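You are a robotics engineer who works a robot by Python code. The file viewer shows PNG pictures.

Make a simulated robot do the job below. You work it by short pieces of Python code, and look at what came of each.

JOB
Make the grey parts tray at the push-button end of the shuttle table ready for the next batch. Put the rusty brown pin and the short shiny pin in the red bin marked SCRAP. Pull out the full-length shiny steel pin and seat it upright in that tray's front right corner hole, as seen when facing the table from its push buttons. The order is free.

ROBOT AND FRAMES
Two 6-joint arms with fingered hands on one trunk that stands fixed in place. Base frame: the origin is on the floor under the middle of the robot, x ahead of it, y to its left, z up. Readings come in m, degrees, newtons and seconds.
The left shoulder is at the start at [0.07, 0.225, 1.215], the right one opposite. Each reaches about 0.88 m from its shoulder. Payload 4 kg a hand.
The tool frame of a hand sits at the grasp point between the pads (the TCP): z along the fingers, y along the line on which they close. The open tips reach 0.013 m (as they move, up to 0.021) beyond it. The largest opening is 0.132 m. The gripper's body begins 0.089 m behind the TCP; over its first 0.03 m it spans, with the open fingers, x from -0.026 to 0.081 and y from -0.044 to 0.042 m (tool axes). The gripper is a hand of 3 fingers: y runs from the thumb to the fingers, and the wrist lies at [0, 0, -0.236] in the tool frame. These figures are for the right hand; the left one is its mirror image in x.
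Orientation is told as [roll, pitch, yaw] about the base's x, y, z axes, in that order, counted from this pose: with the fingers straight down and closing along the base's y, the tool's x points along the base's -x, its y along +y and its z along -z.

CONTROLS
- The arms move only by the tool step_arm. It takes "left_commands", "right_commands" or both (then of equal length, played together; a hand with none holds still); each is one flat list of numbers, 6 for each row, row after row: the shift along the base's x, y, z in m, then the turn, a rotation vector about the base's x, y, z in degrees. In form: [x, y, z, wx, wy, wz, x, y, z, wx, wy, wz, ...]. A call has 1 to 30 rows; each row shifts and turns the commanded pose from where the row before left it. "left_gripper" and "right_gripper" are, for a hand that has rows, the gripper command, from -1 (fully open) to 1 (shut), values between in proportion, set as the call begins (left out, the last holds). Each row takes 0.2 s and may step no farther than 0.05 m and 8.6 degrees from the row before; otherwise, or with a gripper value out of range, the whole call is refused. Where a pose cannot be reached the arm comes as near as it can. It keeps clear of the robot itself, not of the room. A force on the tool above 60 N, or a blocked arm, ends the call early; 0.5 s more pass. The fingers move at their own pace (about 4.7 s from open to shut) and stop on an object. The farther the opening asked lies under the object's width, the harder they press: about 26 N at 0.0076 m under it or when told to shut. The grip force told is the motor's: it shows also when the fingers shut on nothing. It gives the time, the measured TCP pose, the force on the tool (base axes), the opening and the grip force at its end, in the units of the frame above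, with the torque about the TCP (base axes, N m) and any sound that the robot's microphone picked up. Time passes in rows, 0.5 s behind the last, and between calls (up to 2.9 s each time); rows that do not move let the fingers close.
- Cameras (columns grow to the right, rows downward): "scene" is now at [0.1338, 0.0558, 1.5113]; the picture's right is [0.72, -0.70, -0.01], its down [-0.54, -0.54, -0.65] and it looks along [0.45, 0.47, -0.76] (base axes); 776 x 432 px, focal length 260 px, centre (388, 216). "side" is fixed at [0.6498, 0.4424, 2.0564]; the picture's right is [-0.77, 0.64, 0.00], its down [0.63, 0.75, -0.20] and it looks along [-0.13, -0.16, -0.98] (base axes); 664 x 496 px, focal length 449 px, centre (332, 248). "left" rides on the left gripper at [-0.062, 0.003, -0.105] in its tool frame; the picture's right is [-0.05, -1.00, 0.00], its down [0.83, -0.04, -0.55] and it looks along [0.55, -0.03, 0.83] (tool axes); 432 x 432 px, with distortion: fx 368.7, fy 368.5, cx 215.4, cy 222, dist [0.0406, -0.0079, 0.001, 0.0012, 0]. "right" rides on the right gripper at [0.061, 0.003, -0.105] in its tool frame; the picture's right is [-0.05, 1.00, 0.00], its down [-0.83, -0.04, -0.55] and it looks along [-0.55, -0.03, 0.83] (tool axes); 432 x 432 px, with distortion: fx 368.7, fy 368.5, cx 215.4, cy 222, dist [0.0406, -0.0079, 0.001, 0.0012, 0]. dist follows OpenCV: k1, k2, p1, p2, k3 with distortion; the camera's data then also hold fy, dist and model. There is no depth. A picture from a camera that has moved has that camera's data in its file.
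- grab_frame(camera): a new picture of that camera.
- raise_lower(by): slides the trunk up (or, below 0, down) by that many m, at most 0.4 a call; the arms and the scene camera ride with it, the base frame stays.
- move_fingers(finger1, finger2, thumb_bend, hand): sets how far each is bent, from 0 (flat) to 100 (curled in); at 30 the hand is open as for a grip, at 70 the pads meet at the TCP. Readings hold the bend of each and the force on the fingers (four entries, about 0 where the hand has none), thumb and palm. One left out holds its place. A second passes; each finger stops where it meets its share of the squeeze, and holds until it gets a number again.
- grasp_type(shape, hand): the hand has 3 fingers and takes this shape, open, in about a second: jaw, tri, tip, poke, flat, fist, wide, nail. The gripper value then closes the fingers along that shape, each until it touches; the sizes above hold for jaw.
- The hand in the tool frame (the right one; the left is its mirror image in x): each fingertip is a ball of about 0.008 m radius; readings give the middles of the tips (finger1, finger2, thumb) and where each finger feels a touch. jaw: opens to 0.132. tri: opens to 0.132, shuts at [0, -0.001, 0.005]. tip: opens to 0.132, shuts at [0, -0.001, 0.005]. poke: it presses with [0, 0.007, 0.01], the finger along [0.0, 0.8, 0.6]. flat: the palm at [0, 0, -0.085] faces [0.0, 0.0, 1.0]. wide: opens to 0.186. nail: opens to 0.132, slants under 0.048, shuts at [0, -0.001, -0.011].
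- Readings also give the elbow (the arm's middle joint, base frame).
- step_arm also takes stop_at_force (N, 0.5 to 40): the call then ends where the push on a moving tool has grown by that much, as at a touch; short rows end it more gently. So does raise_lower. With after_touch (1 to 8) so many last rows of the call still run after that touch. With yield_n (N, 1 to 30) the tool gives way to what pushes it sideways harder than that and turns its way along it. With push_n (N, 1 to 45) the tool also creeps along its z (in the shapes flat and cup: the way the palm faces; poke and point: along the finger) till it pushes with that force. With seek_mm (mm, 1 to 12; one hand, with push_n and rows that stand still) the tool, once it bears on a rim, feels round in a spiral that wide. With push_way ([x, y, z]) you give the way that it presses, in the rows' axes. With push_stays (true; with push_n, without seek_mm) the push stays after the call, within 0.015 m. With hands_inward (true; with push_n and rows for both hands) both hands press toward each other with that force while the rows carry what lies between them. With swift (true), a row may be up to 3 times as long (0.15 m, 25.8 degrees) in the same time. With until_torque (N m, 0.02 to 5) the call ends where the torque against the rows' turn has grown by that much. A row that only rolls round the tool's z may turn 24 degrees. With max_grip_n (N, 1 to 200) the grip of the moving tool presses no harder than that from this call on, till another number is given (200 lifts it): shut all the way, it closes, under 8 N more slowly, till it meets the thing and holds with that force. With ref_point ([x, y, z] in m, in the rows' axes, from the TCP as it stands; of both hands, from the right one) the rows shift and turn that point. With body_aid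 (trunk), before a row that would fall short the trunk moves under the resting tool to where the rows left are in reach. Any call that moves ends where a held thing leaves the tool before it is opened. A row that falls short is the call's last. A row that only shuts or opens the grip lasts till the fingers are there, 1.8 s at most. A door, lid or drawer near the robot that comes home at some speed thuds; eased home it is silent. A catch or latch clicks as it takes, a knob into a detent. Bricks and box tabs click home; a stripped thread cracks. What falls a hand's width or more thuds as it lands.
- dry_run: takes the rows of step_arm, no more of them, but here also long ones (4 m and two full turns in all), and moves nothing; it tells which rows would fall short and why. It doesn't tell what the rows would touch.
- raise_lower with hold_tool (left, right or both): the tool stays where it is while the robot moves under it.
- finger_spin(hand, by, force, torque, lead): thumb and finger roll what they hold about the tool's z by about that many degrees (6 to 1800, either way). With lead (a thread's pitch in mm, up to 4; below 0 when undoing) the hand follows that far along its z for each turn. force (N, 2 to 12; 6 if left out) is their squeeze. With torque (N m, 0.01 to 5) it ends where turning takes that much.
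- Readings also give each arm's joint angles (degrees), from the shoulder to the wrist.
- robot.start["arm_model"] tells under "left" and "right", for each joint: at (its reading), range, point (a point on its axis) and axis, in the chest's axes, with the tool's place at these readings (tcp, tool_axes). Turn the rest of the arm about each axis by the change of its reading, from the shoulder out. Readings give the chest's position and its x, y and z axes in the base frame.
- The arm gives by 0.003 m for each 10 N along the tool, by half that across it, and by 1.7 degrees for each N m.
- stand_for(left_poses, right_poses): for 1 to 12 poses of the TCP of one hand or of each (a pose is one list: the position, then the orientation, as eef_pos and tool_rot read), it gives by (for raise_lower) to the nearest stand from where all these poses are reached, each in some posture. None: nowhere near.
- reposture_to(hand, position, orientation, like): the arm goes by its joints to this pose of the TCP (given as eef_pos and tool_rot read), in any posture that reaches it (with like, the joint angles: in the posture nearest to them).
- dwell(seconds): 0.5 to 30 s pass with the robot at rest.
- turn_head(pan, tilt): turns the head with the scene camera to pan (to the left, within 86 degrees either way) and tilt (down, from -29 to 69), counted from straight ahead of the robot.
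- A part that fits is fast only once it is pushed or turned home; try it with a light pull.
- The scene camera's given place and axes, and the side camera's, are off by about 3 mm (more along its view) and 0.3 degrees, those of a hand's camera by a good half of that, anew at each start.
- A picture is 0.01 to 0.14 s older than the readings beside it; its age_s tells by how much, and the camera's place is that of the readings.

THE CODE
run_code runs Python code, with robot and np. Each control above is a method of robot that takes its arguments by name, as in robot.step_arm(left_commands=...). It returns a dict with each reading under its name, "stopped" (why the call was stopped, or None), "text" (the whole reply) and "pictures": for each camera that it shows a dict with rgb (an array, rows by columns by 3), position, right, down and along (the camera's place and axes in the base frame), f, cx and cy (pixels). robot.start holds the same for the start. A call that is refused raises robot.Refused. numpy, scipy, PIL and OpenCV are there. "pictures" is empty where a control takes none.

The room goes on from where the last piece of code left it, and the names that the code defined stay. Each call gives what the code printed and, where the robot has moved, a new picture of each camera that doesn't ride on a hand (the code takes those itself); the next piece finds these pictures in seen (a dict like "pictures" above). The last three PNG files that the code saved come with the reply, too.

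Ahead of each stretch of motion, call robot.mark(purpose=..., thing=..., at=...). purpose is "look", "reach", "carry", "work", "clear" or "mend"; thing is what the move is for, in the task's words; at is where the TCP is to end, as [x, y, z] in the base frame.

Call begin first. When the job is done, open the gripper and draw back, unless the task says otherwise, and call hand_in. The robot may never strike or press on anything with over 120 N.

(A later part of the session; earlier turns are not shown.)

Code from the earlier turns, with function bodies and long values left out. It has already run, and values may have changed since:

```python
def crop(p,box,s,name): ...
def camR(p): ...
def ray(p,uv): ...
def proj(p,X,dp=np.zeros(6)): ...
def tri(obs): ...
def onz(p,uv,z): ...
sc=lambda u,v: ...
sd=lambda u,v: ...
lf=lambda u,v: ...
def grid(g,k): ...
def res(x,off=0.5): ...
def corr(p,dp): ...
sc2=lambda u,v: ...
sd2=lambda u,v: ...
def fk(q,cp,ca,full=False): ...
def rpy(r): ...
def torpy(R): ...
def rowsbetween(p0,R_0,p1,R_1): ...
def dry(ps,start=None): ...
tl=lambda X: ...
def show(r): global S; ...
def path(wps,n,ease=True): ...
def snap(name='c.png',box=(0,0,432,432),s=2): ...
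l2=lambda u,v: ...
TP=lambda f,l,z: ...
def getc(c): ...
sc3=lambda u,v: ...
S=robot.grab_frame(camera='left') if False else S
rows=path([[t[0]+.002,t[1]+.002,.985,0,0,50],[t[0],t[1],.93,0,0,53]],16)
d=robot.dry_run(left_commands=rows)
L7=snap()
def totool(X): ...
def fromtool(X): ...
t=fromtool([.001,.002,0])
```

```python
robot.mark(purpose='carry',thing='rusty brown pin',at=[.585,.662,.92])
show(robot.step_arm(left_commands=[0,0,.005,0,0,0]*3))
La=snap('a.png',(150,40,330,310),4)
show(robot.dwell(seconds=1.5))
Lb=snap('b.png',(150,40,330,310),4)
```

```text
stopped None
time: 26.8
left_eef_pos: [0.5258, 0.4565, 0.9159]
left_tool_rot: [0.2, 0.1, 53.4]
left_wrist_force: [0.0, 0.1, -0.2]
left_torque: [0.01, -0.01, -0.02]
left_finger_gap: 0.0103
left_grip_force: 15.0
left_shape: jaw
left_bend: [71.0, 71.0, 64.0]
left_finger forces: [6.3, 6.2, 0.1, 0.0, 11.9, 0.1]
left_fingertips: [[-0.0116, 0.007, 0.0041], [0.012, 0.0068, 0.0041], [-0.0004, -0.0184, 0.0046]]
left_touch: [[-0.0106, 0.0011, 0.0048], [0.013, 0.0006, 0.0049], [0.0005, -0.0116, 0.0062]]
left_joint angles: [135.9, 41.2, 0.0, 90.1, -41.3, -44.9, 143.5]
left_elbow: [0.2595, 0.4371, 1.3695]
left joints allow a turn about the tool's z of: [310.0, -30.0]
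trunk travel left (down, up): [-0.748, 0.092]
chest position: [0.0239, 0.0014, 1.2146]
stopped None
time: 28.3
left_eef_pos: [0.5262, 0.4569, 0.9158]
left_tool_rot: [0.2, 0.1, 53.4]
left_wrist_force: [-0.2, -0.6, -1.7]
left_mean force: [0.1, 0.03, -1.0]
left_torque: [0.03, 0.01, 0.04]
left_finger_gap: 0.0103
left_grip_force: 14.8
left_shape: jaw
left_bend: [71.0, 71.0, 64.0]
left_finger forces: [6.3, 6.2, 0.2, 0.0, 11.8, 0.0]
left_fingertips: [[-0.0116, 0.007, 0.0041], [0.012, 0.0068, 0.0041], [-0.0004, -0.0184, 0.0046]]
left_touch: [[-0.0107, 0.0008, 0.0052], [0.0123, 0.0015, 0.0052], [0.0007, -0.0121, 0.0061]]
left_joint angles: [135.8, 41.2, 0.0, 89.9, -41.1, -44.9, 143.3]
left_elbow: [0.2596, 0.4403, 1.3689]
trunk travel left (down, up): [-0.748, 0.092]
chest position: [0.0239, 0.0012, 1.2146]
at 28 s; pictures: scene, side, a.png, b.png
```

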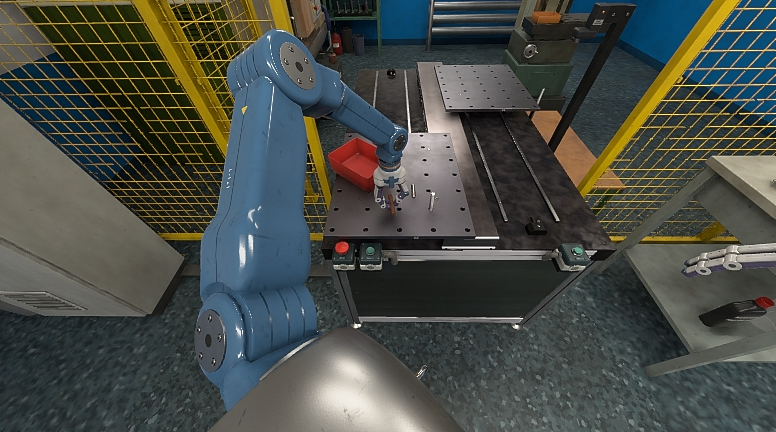

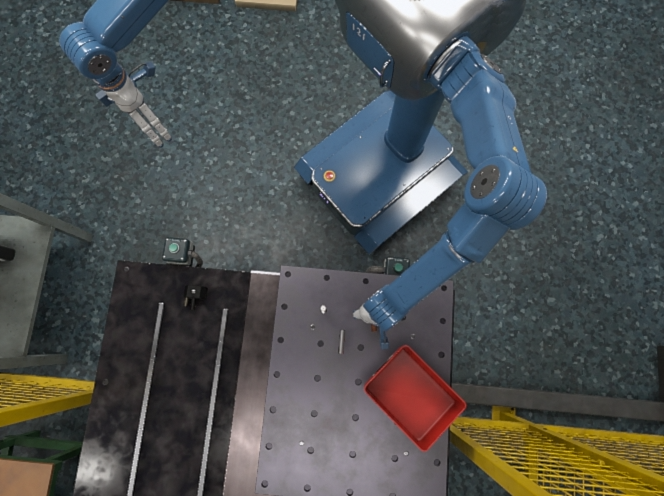

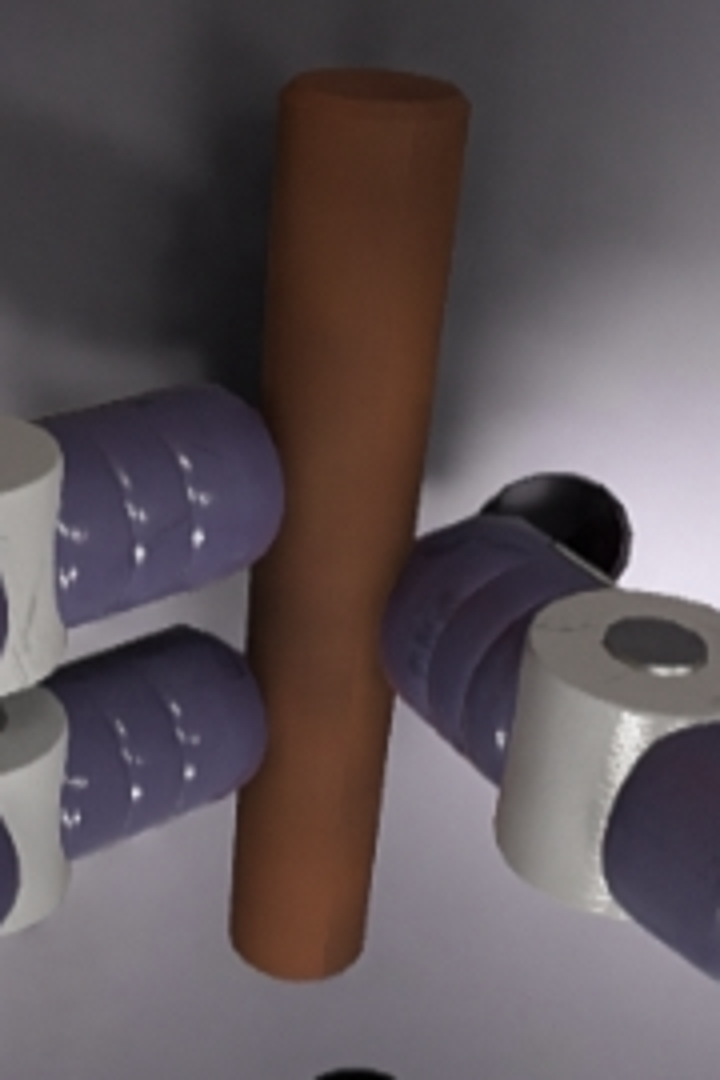

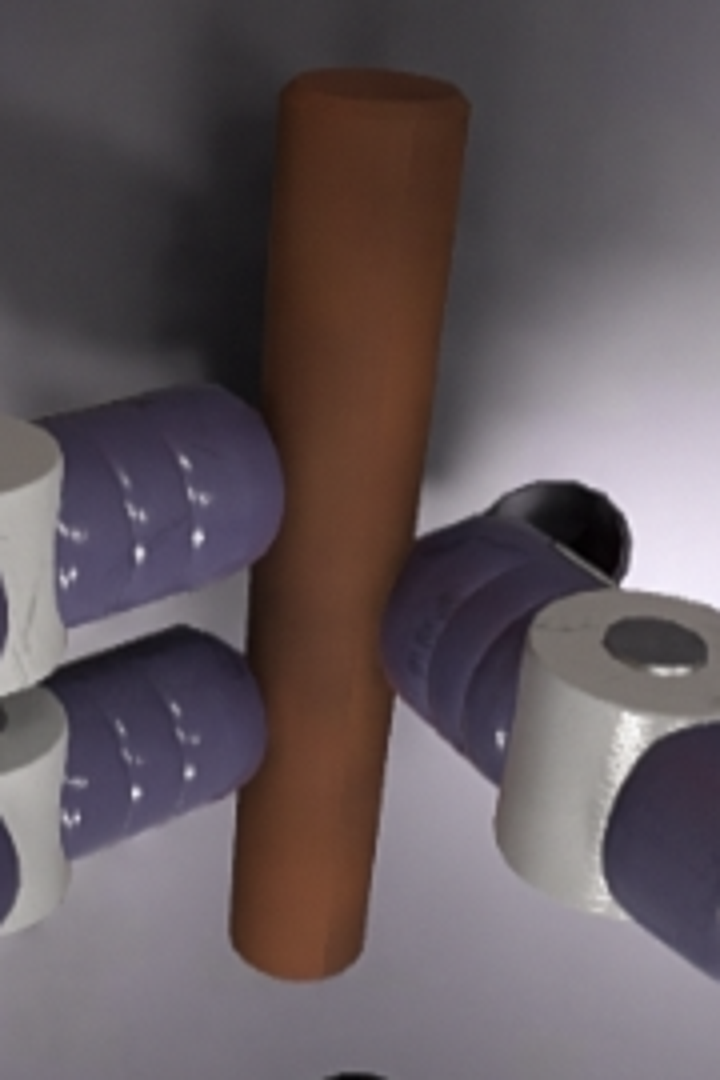

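```python
rows=path([[.528,.463,.98,0,0,50],[.55,.54,1.007,6,-6,30],[.582,.648,.998,13.5,-11.5,7],[.585,.662,.935,14,-12,5]],28)
d=robot.dry_run(left_commands=rows+[0,0,-.025,0,0,0]);print(d['text'])
if 'every row is in reach' in d['text']:
    show(robot.step_arm(left_commands=rows))
L4=snap()
crop(robot.grab_frame(camera='side')['pictures']['side'],(300,300,500,480),5,'b.png')
crop(robot.grab_frame(camera='scene')['pictures']['scene'],(310,100,430,220),8,'a.png')
```

```text
every row is in reach
left fingertips at the last pose, as now bent (base frame): [[0.595, 0.67, 0.912], [0.572, 0.668, 0.906], [0.587, 0.645, 0.903]]
stopped None
time: 34.2
left_eef_pos: [0.5843, 0.6603, 0.9349]
left_tool_rot: [13.9, -12.0, 5.0]
left_wrist_force: [-0.8, -0.4, -0.4]
left_torque: [-0.01, 0.03, 0.02]
left_finger_gap: 0.0103
left_grip_force: 15.4
left_shape: jaw
left_bend: [71.0, 71.0, 64.0]
left_finger forces: [6.1, 6.1, 0.0, 0.0, 11.7, 0.1]
left_fingertips: [[-0.0116, 0.007, 0.0041], [0.012, 0.0068, 0.0041], [-0.0004, -0.0184, 0.0046]]
left_touch: [[-0.0106, 0.0004, 0.005], [0.0119, 0.0006, 0.0055], [0.0002, -0.0122, 0.0066]]
left_joint angles: [123.8, 47.2, 0.0, 59.2, -40.9, -42.2, 78.5]
left_elbow: [0.2691, 0.4621, 1.3133]
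left joints allow a turn about the tool's z of: [240.0, -90.0]
trunk travel left (down, up): [-0.748, 0.092]
chest position: [0.024, 0.0013, 1.2146]
at 34 s; pictures: scene, side, c.png, b.png, a.png
```

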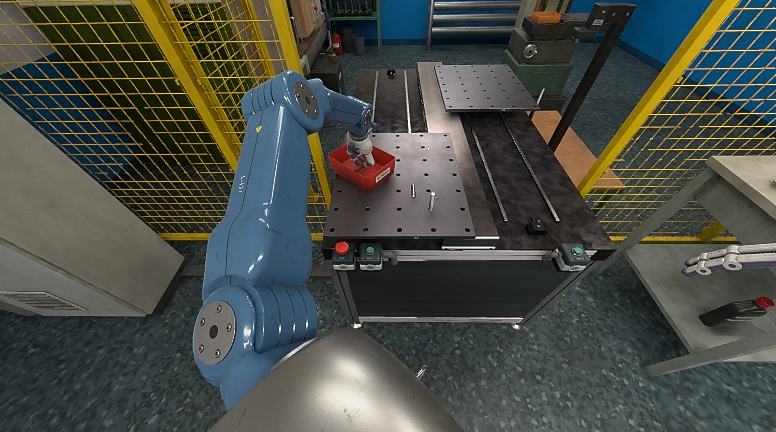

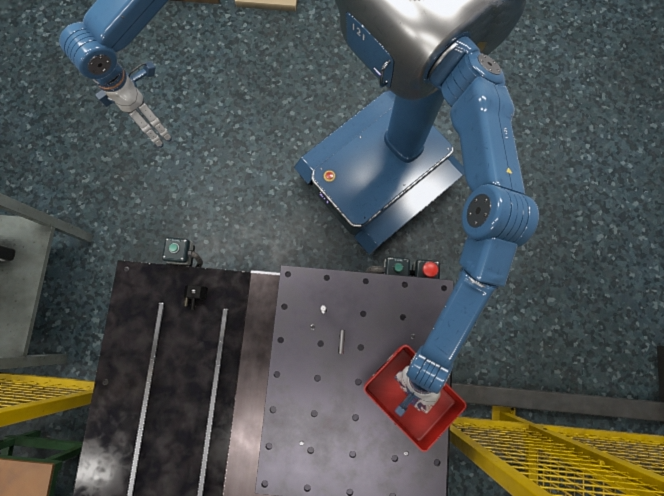

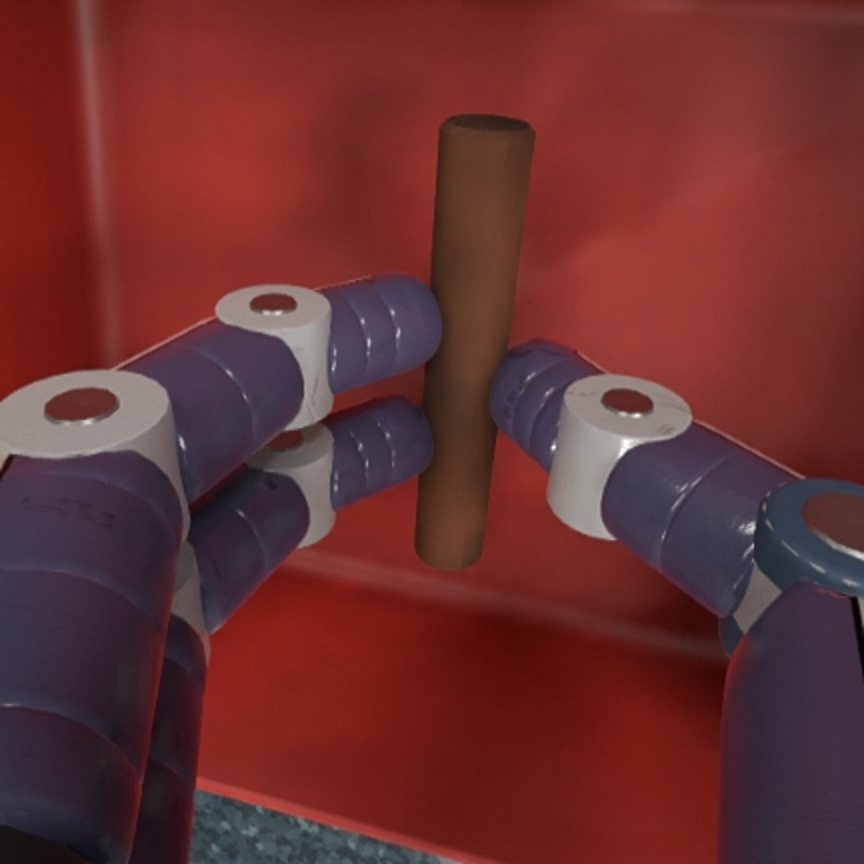

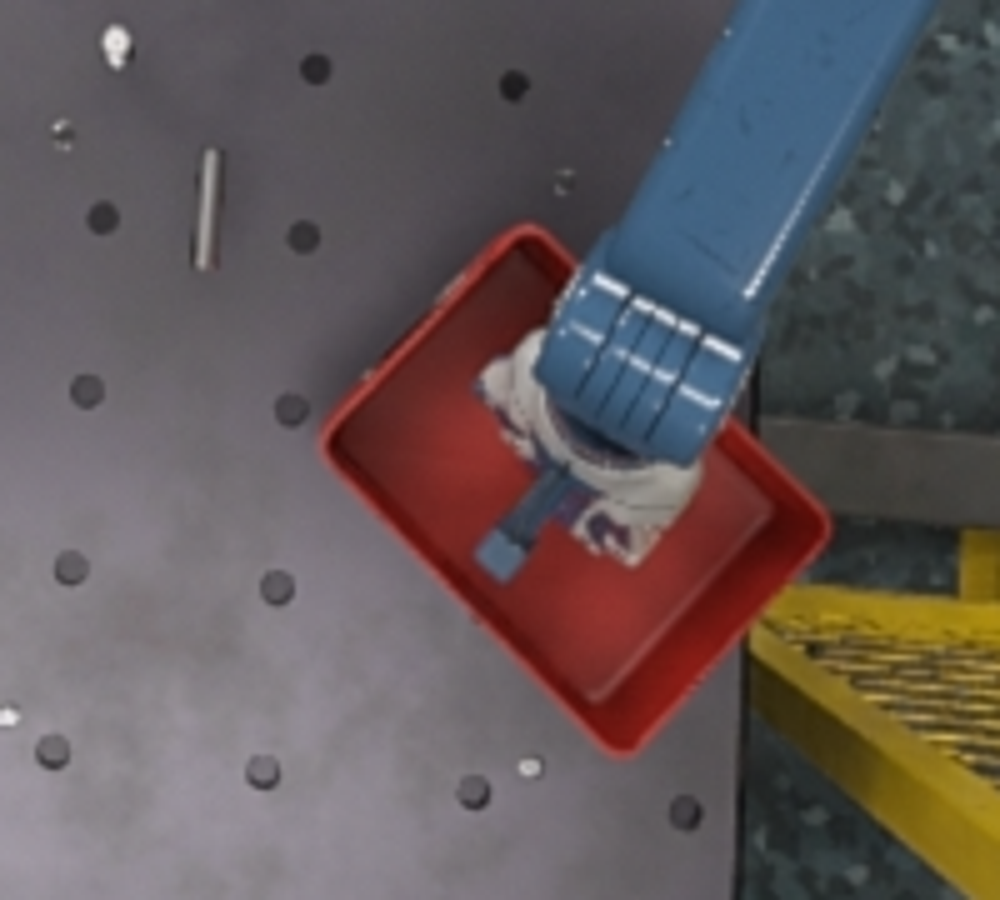

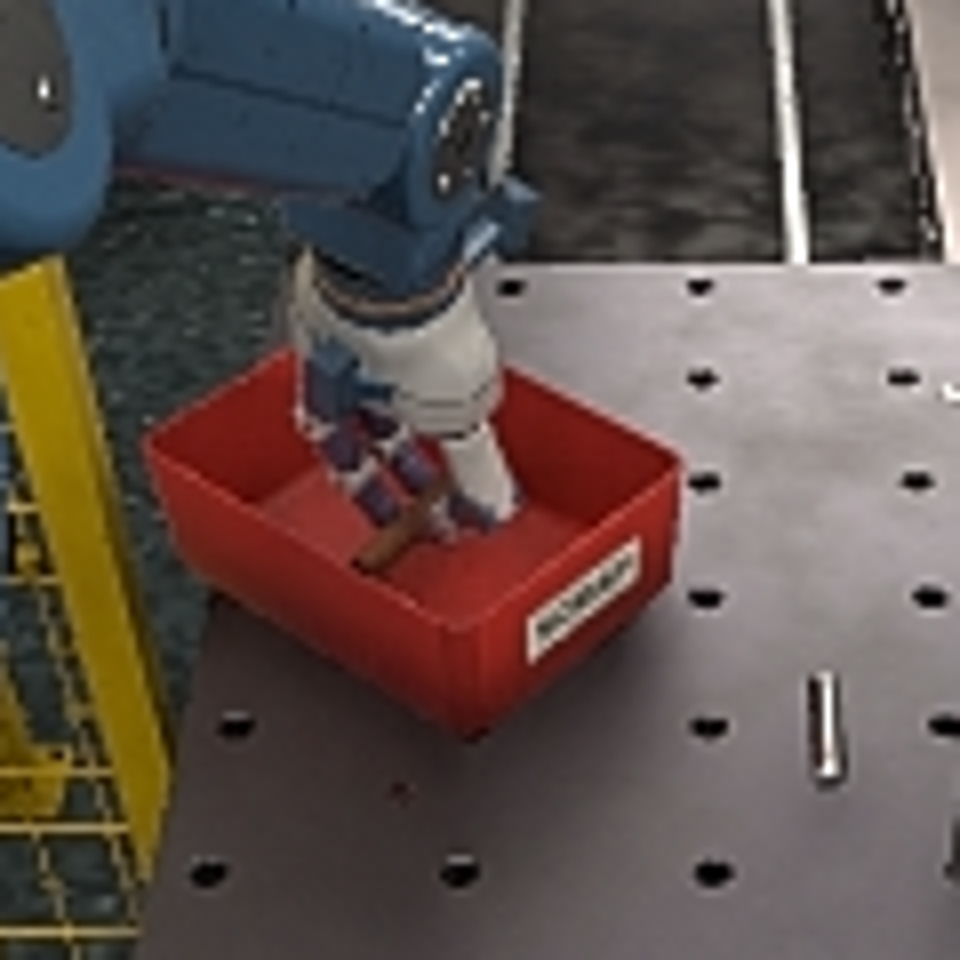

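```python
Cs=getc('side');print('short',tl(onz(Cs,(300+212/5,300+150/5),.897)),tl(onz(Cs,(300+204/5,300+270/5),.897)))
show(robot.step_arm(left_commands=[0,.005,-.005,0,0,0]*2+[0,0,-.003,0,0,0]*4,stop_at_force=2.5))
robot.mark(purpose='clear',thing='rusty brown pin',at=[float(x) for x in S['left_eef_pos']])
show(robot.step_arm(left_commands=[0.]*6,left_gripper=1-2*.024/.132))
L4=snap('a.png')
```

```text
short [0.1312 0.1546 0.897 ] [0.1907 0.1557 0.897 ]
stopped None
time: 35.9
left_eef_pos: [0.5847, 0.6712, 0.9163]
left_tool_rot: [13.9, -12.1, 5.0]
left_wrist_force: [0.2, 1.0, 0.9]
left_torque: [0.02, 0.05, -0.01]
left_finger_gap: 0.0103
left_grip_force: 15.1
left_shape: jaw
left_bend: [71.0, 71.0, 64.0]
left_finger forces: [5.5, 7.7, 0.1, 0.0, 11.7, 0.0]
left_fingertips: [[-0.0116, 0.007, 0.0041], [0.012, 0.0068, 0.0041], [-0.0004, -0.0184, 0.0046]]
left_touch: [[-0.0107, 0.0002, 0.0053], [0.0113, 0.0019, 0.005], [-0.0005, -0.0121, 0.0059]]
left_joint angles: [118.8, 46.8, 0.0, 55.2, -35.6, -40.8, 74.6]
left_elbow: [0.2781, 0.462, 1.295]
left joints allow a turn about the tool's z of: [240.0, -100.0]
trunk travel left (down, up): [-0.748, 0.092]
chest position: [0.0237, 0.0011, 1.2147]
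stopped None
time: 37.1
left_eef_pos: [0.5848, 0.6713, 0.9159]
left_tool_rot: [13.9, -12.1, 5.0]
left_wrist_force: [0.0, -0.2, 2.1]
left_mean force: [0.2, 0.07, 0.86]
left_torque: [-0.02, -0.02, -0.02]
left_finger_gap: 0.0227
left_grip_force: 0.1
left_shape: jaw
left_bend: [63.0, 63.0, 63.0]
left_finger forces: [0.1, 0.0, 0.0, 0.0, 1.0, 0.0]
left_fingertips: [[-0.0123, 0.019, 0.005], [0.0115, 0.0185, 0.0048], [-0.0011, -0.0203, 0.0042]]
left_touch: [-, -, [0.0049, -0.0228, 0.0146]]
left_joint angles: [118.6, 46.7, 0.0, 54.9, -35.2, -40.9, 74.3]
left_elbow: [0.2786, 0.4594, 1.2981]
left joints allow a turn about the tool's z of: [240.0, -100.0]
trunk travel left (down, up): [-0.748, 0.092]
chest position: [0.0236, 0.0009, 1.2146]
at 37 s; pictures: scene, side, a.png
```

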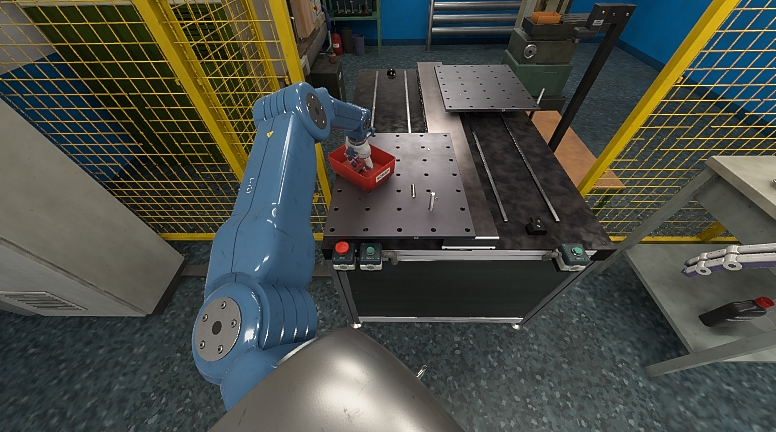

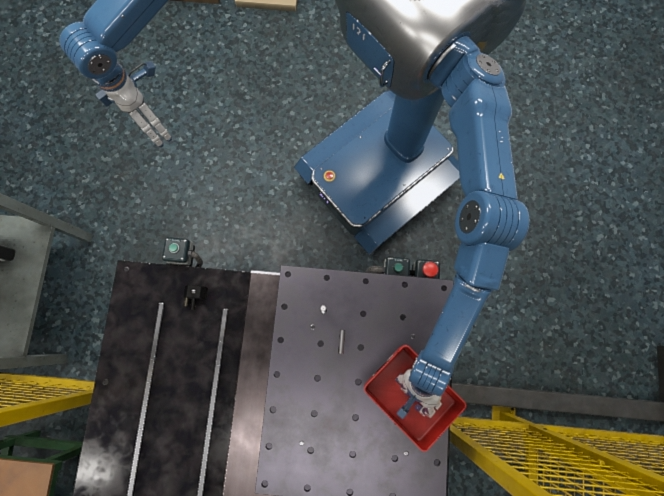

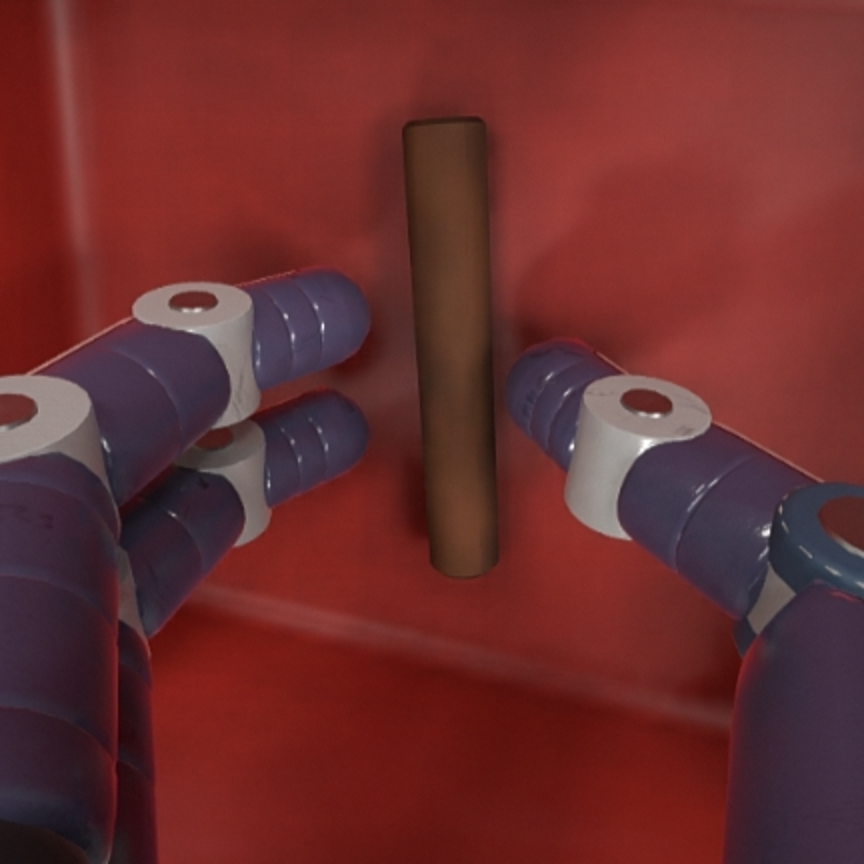

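```python
t=TP(.161,.156,.93)
robot.mark(purpose='reach',thing='short shiny pin',at=[float(t[0]),float(t[1]),.904])
rows=path([[.584,.664,.98,14,-12,5],[.603,.57,1.008,7,-7,25],[t[0]-.002,t[1]+.012,.985,.5,-.5,44],[*t,0,0,46]],18)
d=robot.dry_run(left_commands=rows+[0,0,-.028,0,0,0]);print(d['text'])
if 'every row is in reach' in d['text']:
    show(robot.step_arm(left_commands=rows))
L7=snap()
```

```text
every row is in reach
left fingertips at the last pose, as now bent (base frame): [[0.628, 0.478, 0.895], [0.612, 0.461, 0.895], [0.649, 0.442, 0.896]]
stopped None
time: 41.1
left_eef_pos: [0.6352, 0.4552, 0.9276]
left_tool_rot: [0.0, 0.0, 45.9]
left_wrist_force: [-0.4, -0.6, 0.1]
left_torque: [0.0, 0.04, -0.01]
left_finger_gap: 0.0223
left_grip_force: 0.0
left_shape: jaw
left_bend: [63.0, 63.0, 63.0]
left_finger forces: [0.0, 0.0, 0.0, 0.0, 0.1, 0.0]
left_fingertips: [[-0.0123, 0.019, 0.005], [0.0125, 0.0194, 0.0051], [0.0, -0.0209, 0.005]]
left_joint angles: [116.9, 26.4, 0.0, 57.1, -13.4, -57.2, 119.3]
left_elbow: [0.3391, 0.368, 1.3184]
left joints allow a turn about the tool's z of: [290.0, -50.0]
trunk travel left (down, up): [-0.748, 0.092]
chest position: [0.0239, 0.0011, 1.2146]
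at 41 s; pictures: scene, side, c.png
```

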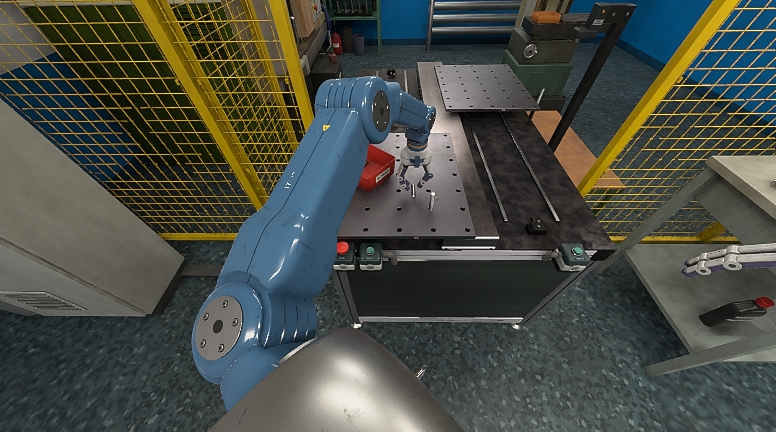

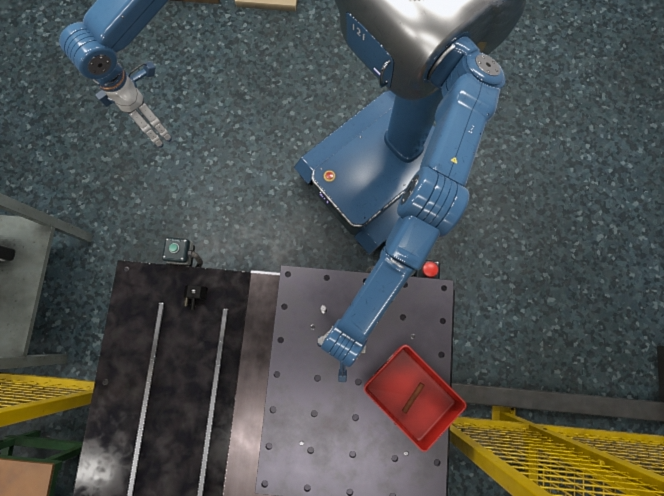

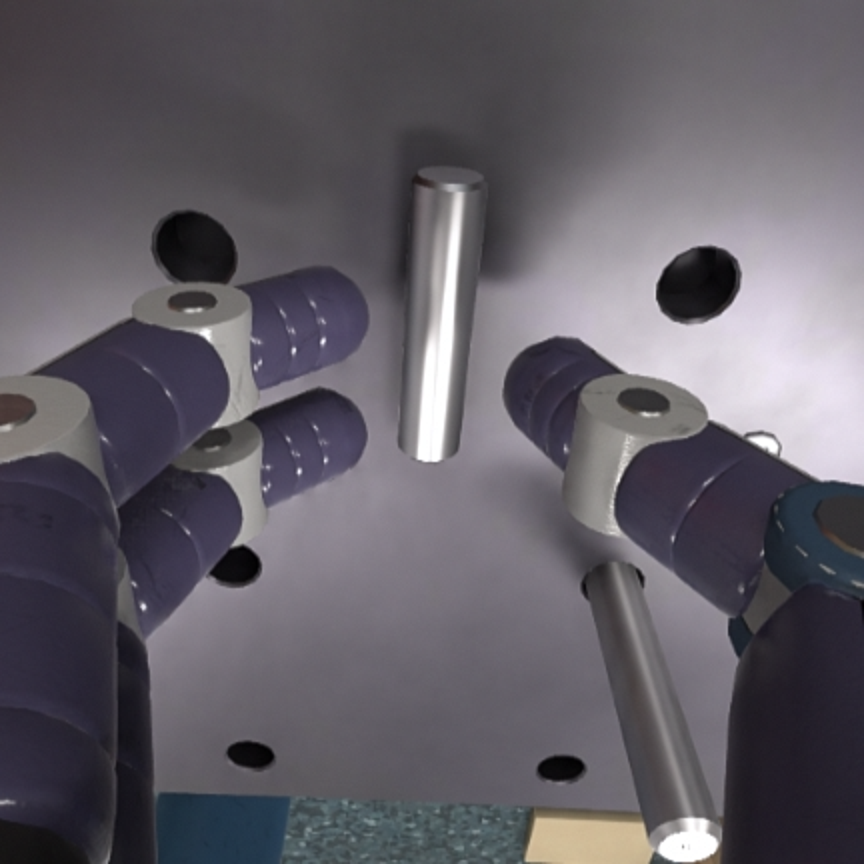

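```python
Lshort=L7;Sshort=S
for uv in [(412,184),(488,186),(398,444),(459,447)]: print(uv,totool(onz(L7,l2(*uv),.897)))
for uv in [(698.5,284),(194,248),(251,755),(561,768),(613,584)]: print('hole',uv,tl(onz(L7,l2(*uv),.890)))
for z in [.956,.958,.96]:print('top',tl(onz(L7,l2(688,846),z)))
crop(L7,(270,260,380,432),6,'c.png')
```

```text
(412, 184) [-0.0269  0.0056  0.0306]
(488, 186) [-0.0272 -0.0079  0.0306]
(398, 444) [0.029  0.0066 0.0306]
(459, 447) [ 0.029  -0.0069  0.0306]
hole (698.5, 284) [0.1695 0.1021 0.89  ]
hole (194, 248) [0.17   0.2026 0.89  ]
hole (251, 755) [0.0034 0.2023 0.89  ]
hole (561, 768) [0.0038 0.1024 0.89  ]
hole (613, 584) [0.086 0.102 0.89 ]
top [0.0829 0.1008 0.956 ]
top [0.0866 0.1023 0.958 ]
top [0.0902 0.1039 0.96  ]
at 41 s; pictures: c.png
```

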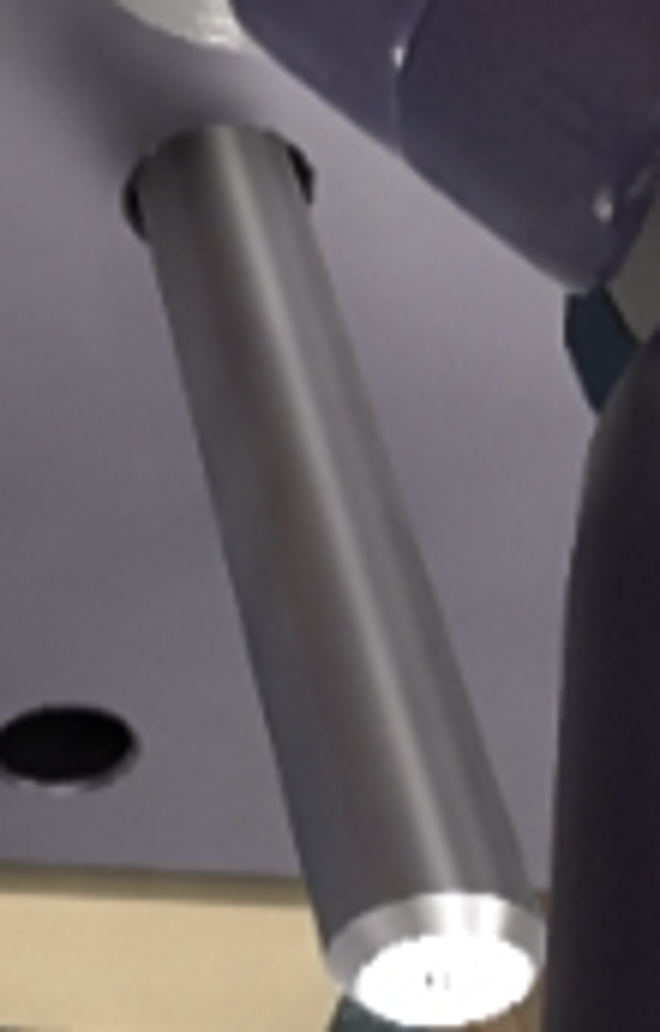

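```python
t=fromtool([.001,.0012,0]);t[2]=.9035
show(robot.step_arm(left_commands=path([[*t,0,0,45.2]],5)))
show(robot.step_arm(left_commands=[0.]*6*5,push_n=4))
L8=snap('a.png')
if S['left_mean force'][2]>1.5:
    show(robot.step_arm(left_commands=[0.]*6*4,left_gripper=1,max_grip_n=15,push_n=4))
    L9=snap()
```

```text
stopped None
time: 42.5
left_eef_pos: [0.6332, 0.4575, 0.9044]
left_tool_rot: [0.0, -0.2, 45.5]
left_wrist_force: [0.8, 0.4, 2.7]
left_torque: [0.01, -0.03, -0.03]
left_finger_gap: 0.0227
left_grip_force: 0.0
left_shape: jaw
left_bend: [63.0, 63.0, 63.0]
left_finger forces: [0.6, 0.1, 0.1, 0.0, 2.7, 0.1]
left_fingertips: [[-0.0123, 0.019, 0.005], [0.0125, 0.0194, 0.0051], [-0.0005, -0.0214, 0.0038]]
left_touch: [[-0.0095, 0.0194, 0.0147], -, [0.0013, -0.0235, 0.0151]]
left_joint angles: [114.2, 26.4, 0.0, 56.7, -12.3, -54.7, 118.1]
left_elbow: [0.3465, 0.3688, 1.3051]
left joints allow a turn about the tool's z of: [280.0, -50.0]
trunk travel left (down, up): [-0.748, 0.092]
chest position: [0.0228, 0.0005, 1.2151]
stopped None
time: 43.8
left_eef_pos: [0.6329, 0.4575, 0.9043]
left_tool_rot: [0.1, -0.2, 45.5]
left_wrist_force: [0.1, 0.2, 4.1]
left_mean force: [0.8, 0.44, 3.53]
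left_torque: [0.01, 0.07, 0.02]
left_finger_gap: 0.0242
left_grip_force: 0.2
left_shape: jaw
left_bend: [63.0, 63.0, 62.0]
left_finger forces: [0.2, 3.9, 0.0, 0.0, 0.4, 0.1]
left_fingertips: [[-0.0124, 0.0203, 0.005], [0.0125, 0.0194, 0.0051], [-0.0005, -0.0214, 0.0038]]
left_touch: [-, [0.0127, 0.0193, 0.0142], [0.0031, -0.0239, 0.0158]]
left_joint angles: [114.3, 26.3, 0.0, 56.8, -12.4, -54.7, 118.2]
left_elbow: [0.3464, 0.3689, 1.306]
left joints allow a turn about the tool's z of: [280.0, -50.0]
trunk travel left (down, up): [-0.748, 0.092]
chest position: [0.0226, 0.0005, 1.2151]
stopped None
time: 45.6
left_eef_pos: [0.6329, 0.4573, 0.904]
left_tool_rot: [0.0, -0.2, 45.5]
left_wrist_force: [1.5, -0.3, 3.9]
left_mean force: [0.79, -0.6, 2.96]
left_torque: [-0.02, -0.02, 0.02]
left_finger_gap: 0.0098
left_grip_force: 14.7
left_shape: jaw
left_bend: [68.0, 68.0, 67.0]
left_finger forces: [6.9, 7.1, 0.0, 0.0, 15.2, 0.0]
left_fingertips: [[-0.0119, 0.012, 0.0052], [0.012, 0.0114, 0.005], [0.0003, -0.013, 0.004]]
left_touch: [[-0.0109, 0.0061, 0.0065], [0.0116, 0.007, 0.0055], [-0.0004, -0.0077, 0.0069]]
left_joint angles: [114.4, 26.4, 0.0, 57.0, -12.4, -54.5, 118.2]
left_elbow: [0.3464, 0.3689, 1.306]
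left joints allow a turn about the tool's z of: [280.0, -50.0]
trunk travel left (down, up): [-0.748, 0.092]
chest position: [0.0229, 0.0004, 1.2151]
at 46 s; pictures: scene, side, a.png, c.png
```

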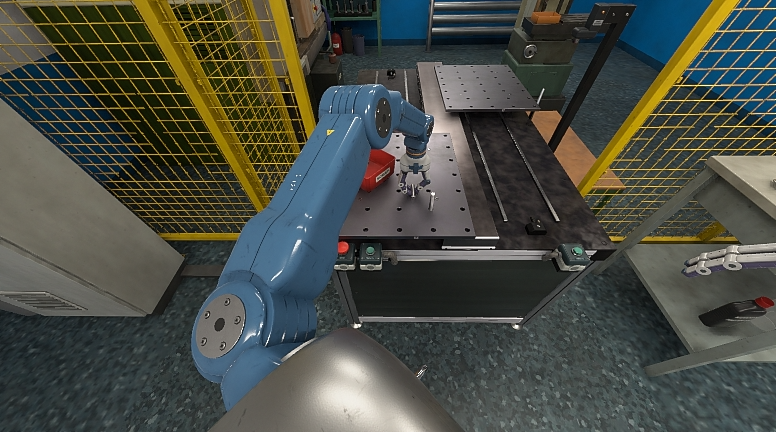

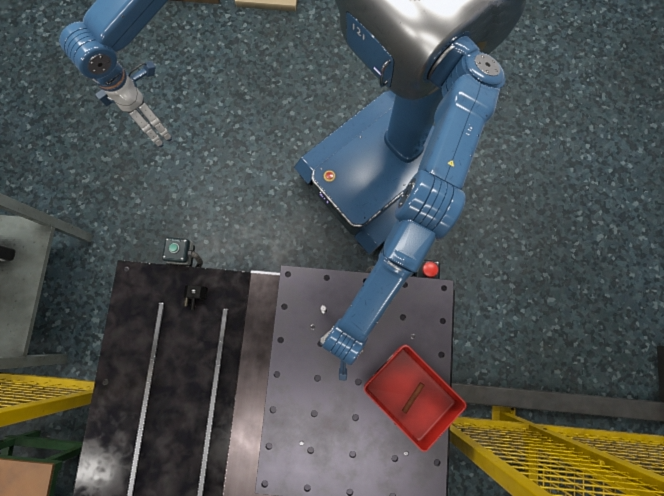

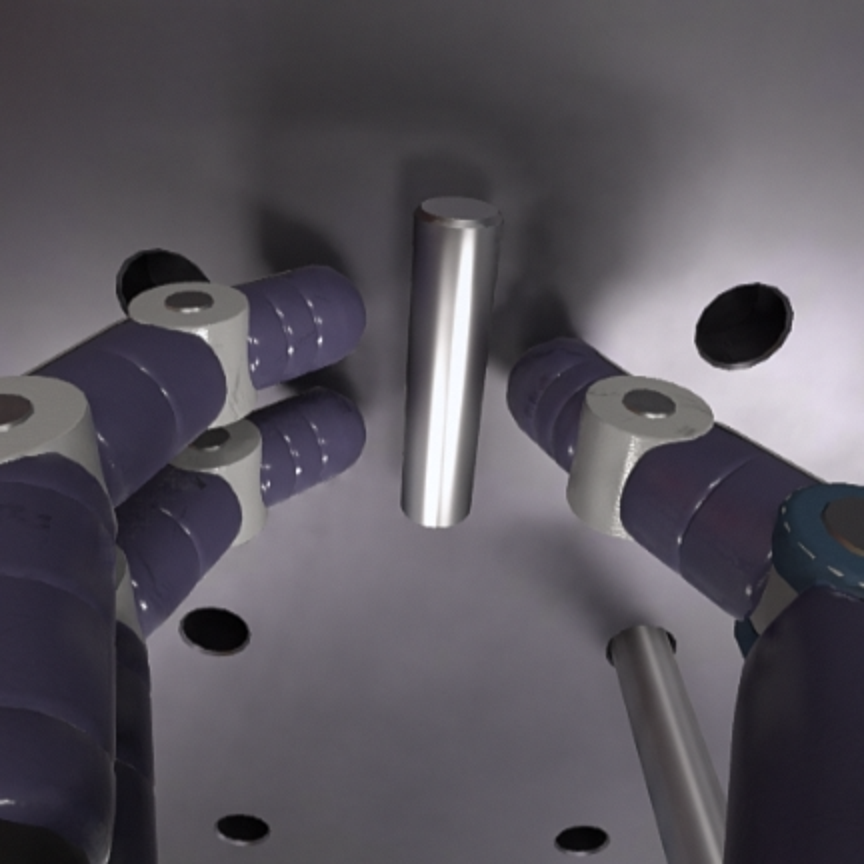

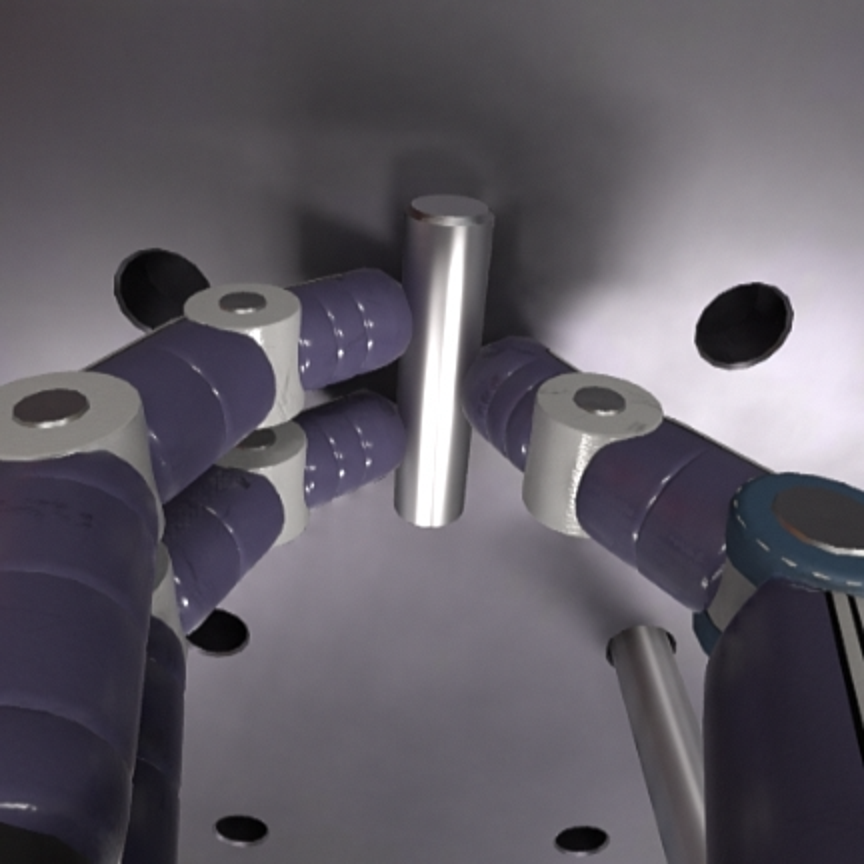

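```python
Cs=getc('side');print('rusty in bin',onz(Cs,(421.5,384),.902),onz(Cs,(404.5,411),.902))
robot.mark(purpose='carry',thing='short shiny pin',at=[.59,.64,.917])
show(robot.step_arm(left_commands=[0,0,.005,0,0,0]*3))
if S['left_finger_gap']>.0085 and not S['stopped']:
    rows=path([[.631,.464,.98,.5,-.5,44],[.612,.55,1.007,6,-6,26],[.592,.63,.998,10.5,-9.5,7],[.59,.641,.935,11,-10,5]],26)
    d=robot.dry_run(left_commands=rows+[0,0,-.022,0,0,0]);print(d['text'])
    if 'every row is in reach' in d['text']:
        show(robot.step_arm(left_commands=rows))
L4=snap()
crop(robot.grab_frame(camera='side')['pictures']['side'],(300,300,500,480),5,'b.png')
crop(robot.grab_frame(camera='scene')['pictures']['scene'],(310,100,430,220),8,'a.png')
```

```text
rusty in bin [0.5493479  0.66014417 0.902     ] [0.62370345 0.68050762 0.902     ]
stopped None
time: 46.7
left_eef_pos: [0.634, 0.4582, 0.9154]
left_tool_rot: [0.0, -0.1, 45.5]
left_wrist_force: [-0.1, -0.1, -1.2]
left_torque: [0.02, -0.03, 0.02]
left_finger_gap: 0.0087
left_grip_force: 15.0
left_shape: jaw
left_bend: [68.0, 68.0, 67.0]
left_finger forces: [6.1, 6.1, 0.0, 0.1, 11.8, 0.1]
left_fingertips: [[-0.0119, 0.012, 0.0052], [0.012, 0.0114, 0.005], [-0.0003, -0.0125, 0.0044]]
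left_touch: [[-0.0112, 0.0057, 0.0063], [0.0117, 0.0058, 0.0056], [0.0004, -0.0059, 0.0055]]
left_joint angles: [115.9, 26.5, 0.0, 57.4, -13.1, -55.7, 118.5]
left_elbow: [0.3441, 0.3721, 1.3172]
left joints allow a turn about the tool's z of: [290.0, -50.0]
trunk travel left (down, up): [-0.748, 0.092]
chest position: [0.0236, -0.0, 1.2145]
every row is in reach
left fingertips at the last pose, as now bent (base frame): [[0.6, 0.653, 0.914], [0.577, 0.651, 0.91], [0.591, 0.628, 0.909]]
stopped None
time: 52.2
left_eef_pos: [0.59, 0.6401, 0.937]
left_tool_rot: [10.7, -9.8, 5.1]
left_wrist_force: [-0.4, -0.5, -0.6]
left_torque: [-0.03, -0.03, 0.02]
left_finger_gap: 0.0087
left_grip_force: 14.7
left_shape: jaw
left_bend: [68.0, 68.0, 67.0]
left_finger forces: [6.0, 5.9, 0.1, 0.0, 11.6, 0.1]
left_fingertips: [[-0.0119, 0.012, 0.0052], [0.012, 0.0114, 0.005], [-0.0003, -0.0125, 0.0044]]
left_touch: [[-0.0107, 0.0059, 0.0056], [0.0123, 0.0062, 0.0066], [0.0003, -0.0061, 0.0063]]
left_joint angles: [122.4, 44.8, 0.0, 57.1, -34.1, -46.2, 74.8]
left_elbow: [0.2815, 0.4535, 1.3147]
left joints allow a turn about the tool's z of: [240.0, -100.0]
trunk travel left (down, up): [-0.748, 0.092]
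chest position: [0.0235, -0.0001, 1.2145]
at 52 s; pictures: scene, side, c.png, b.png, a.png
```

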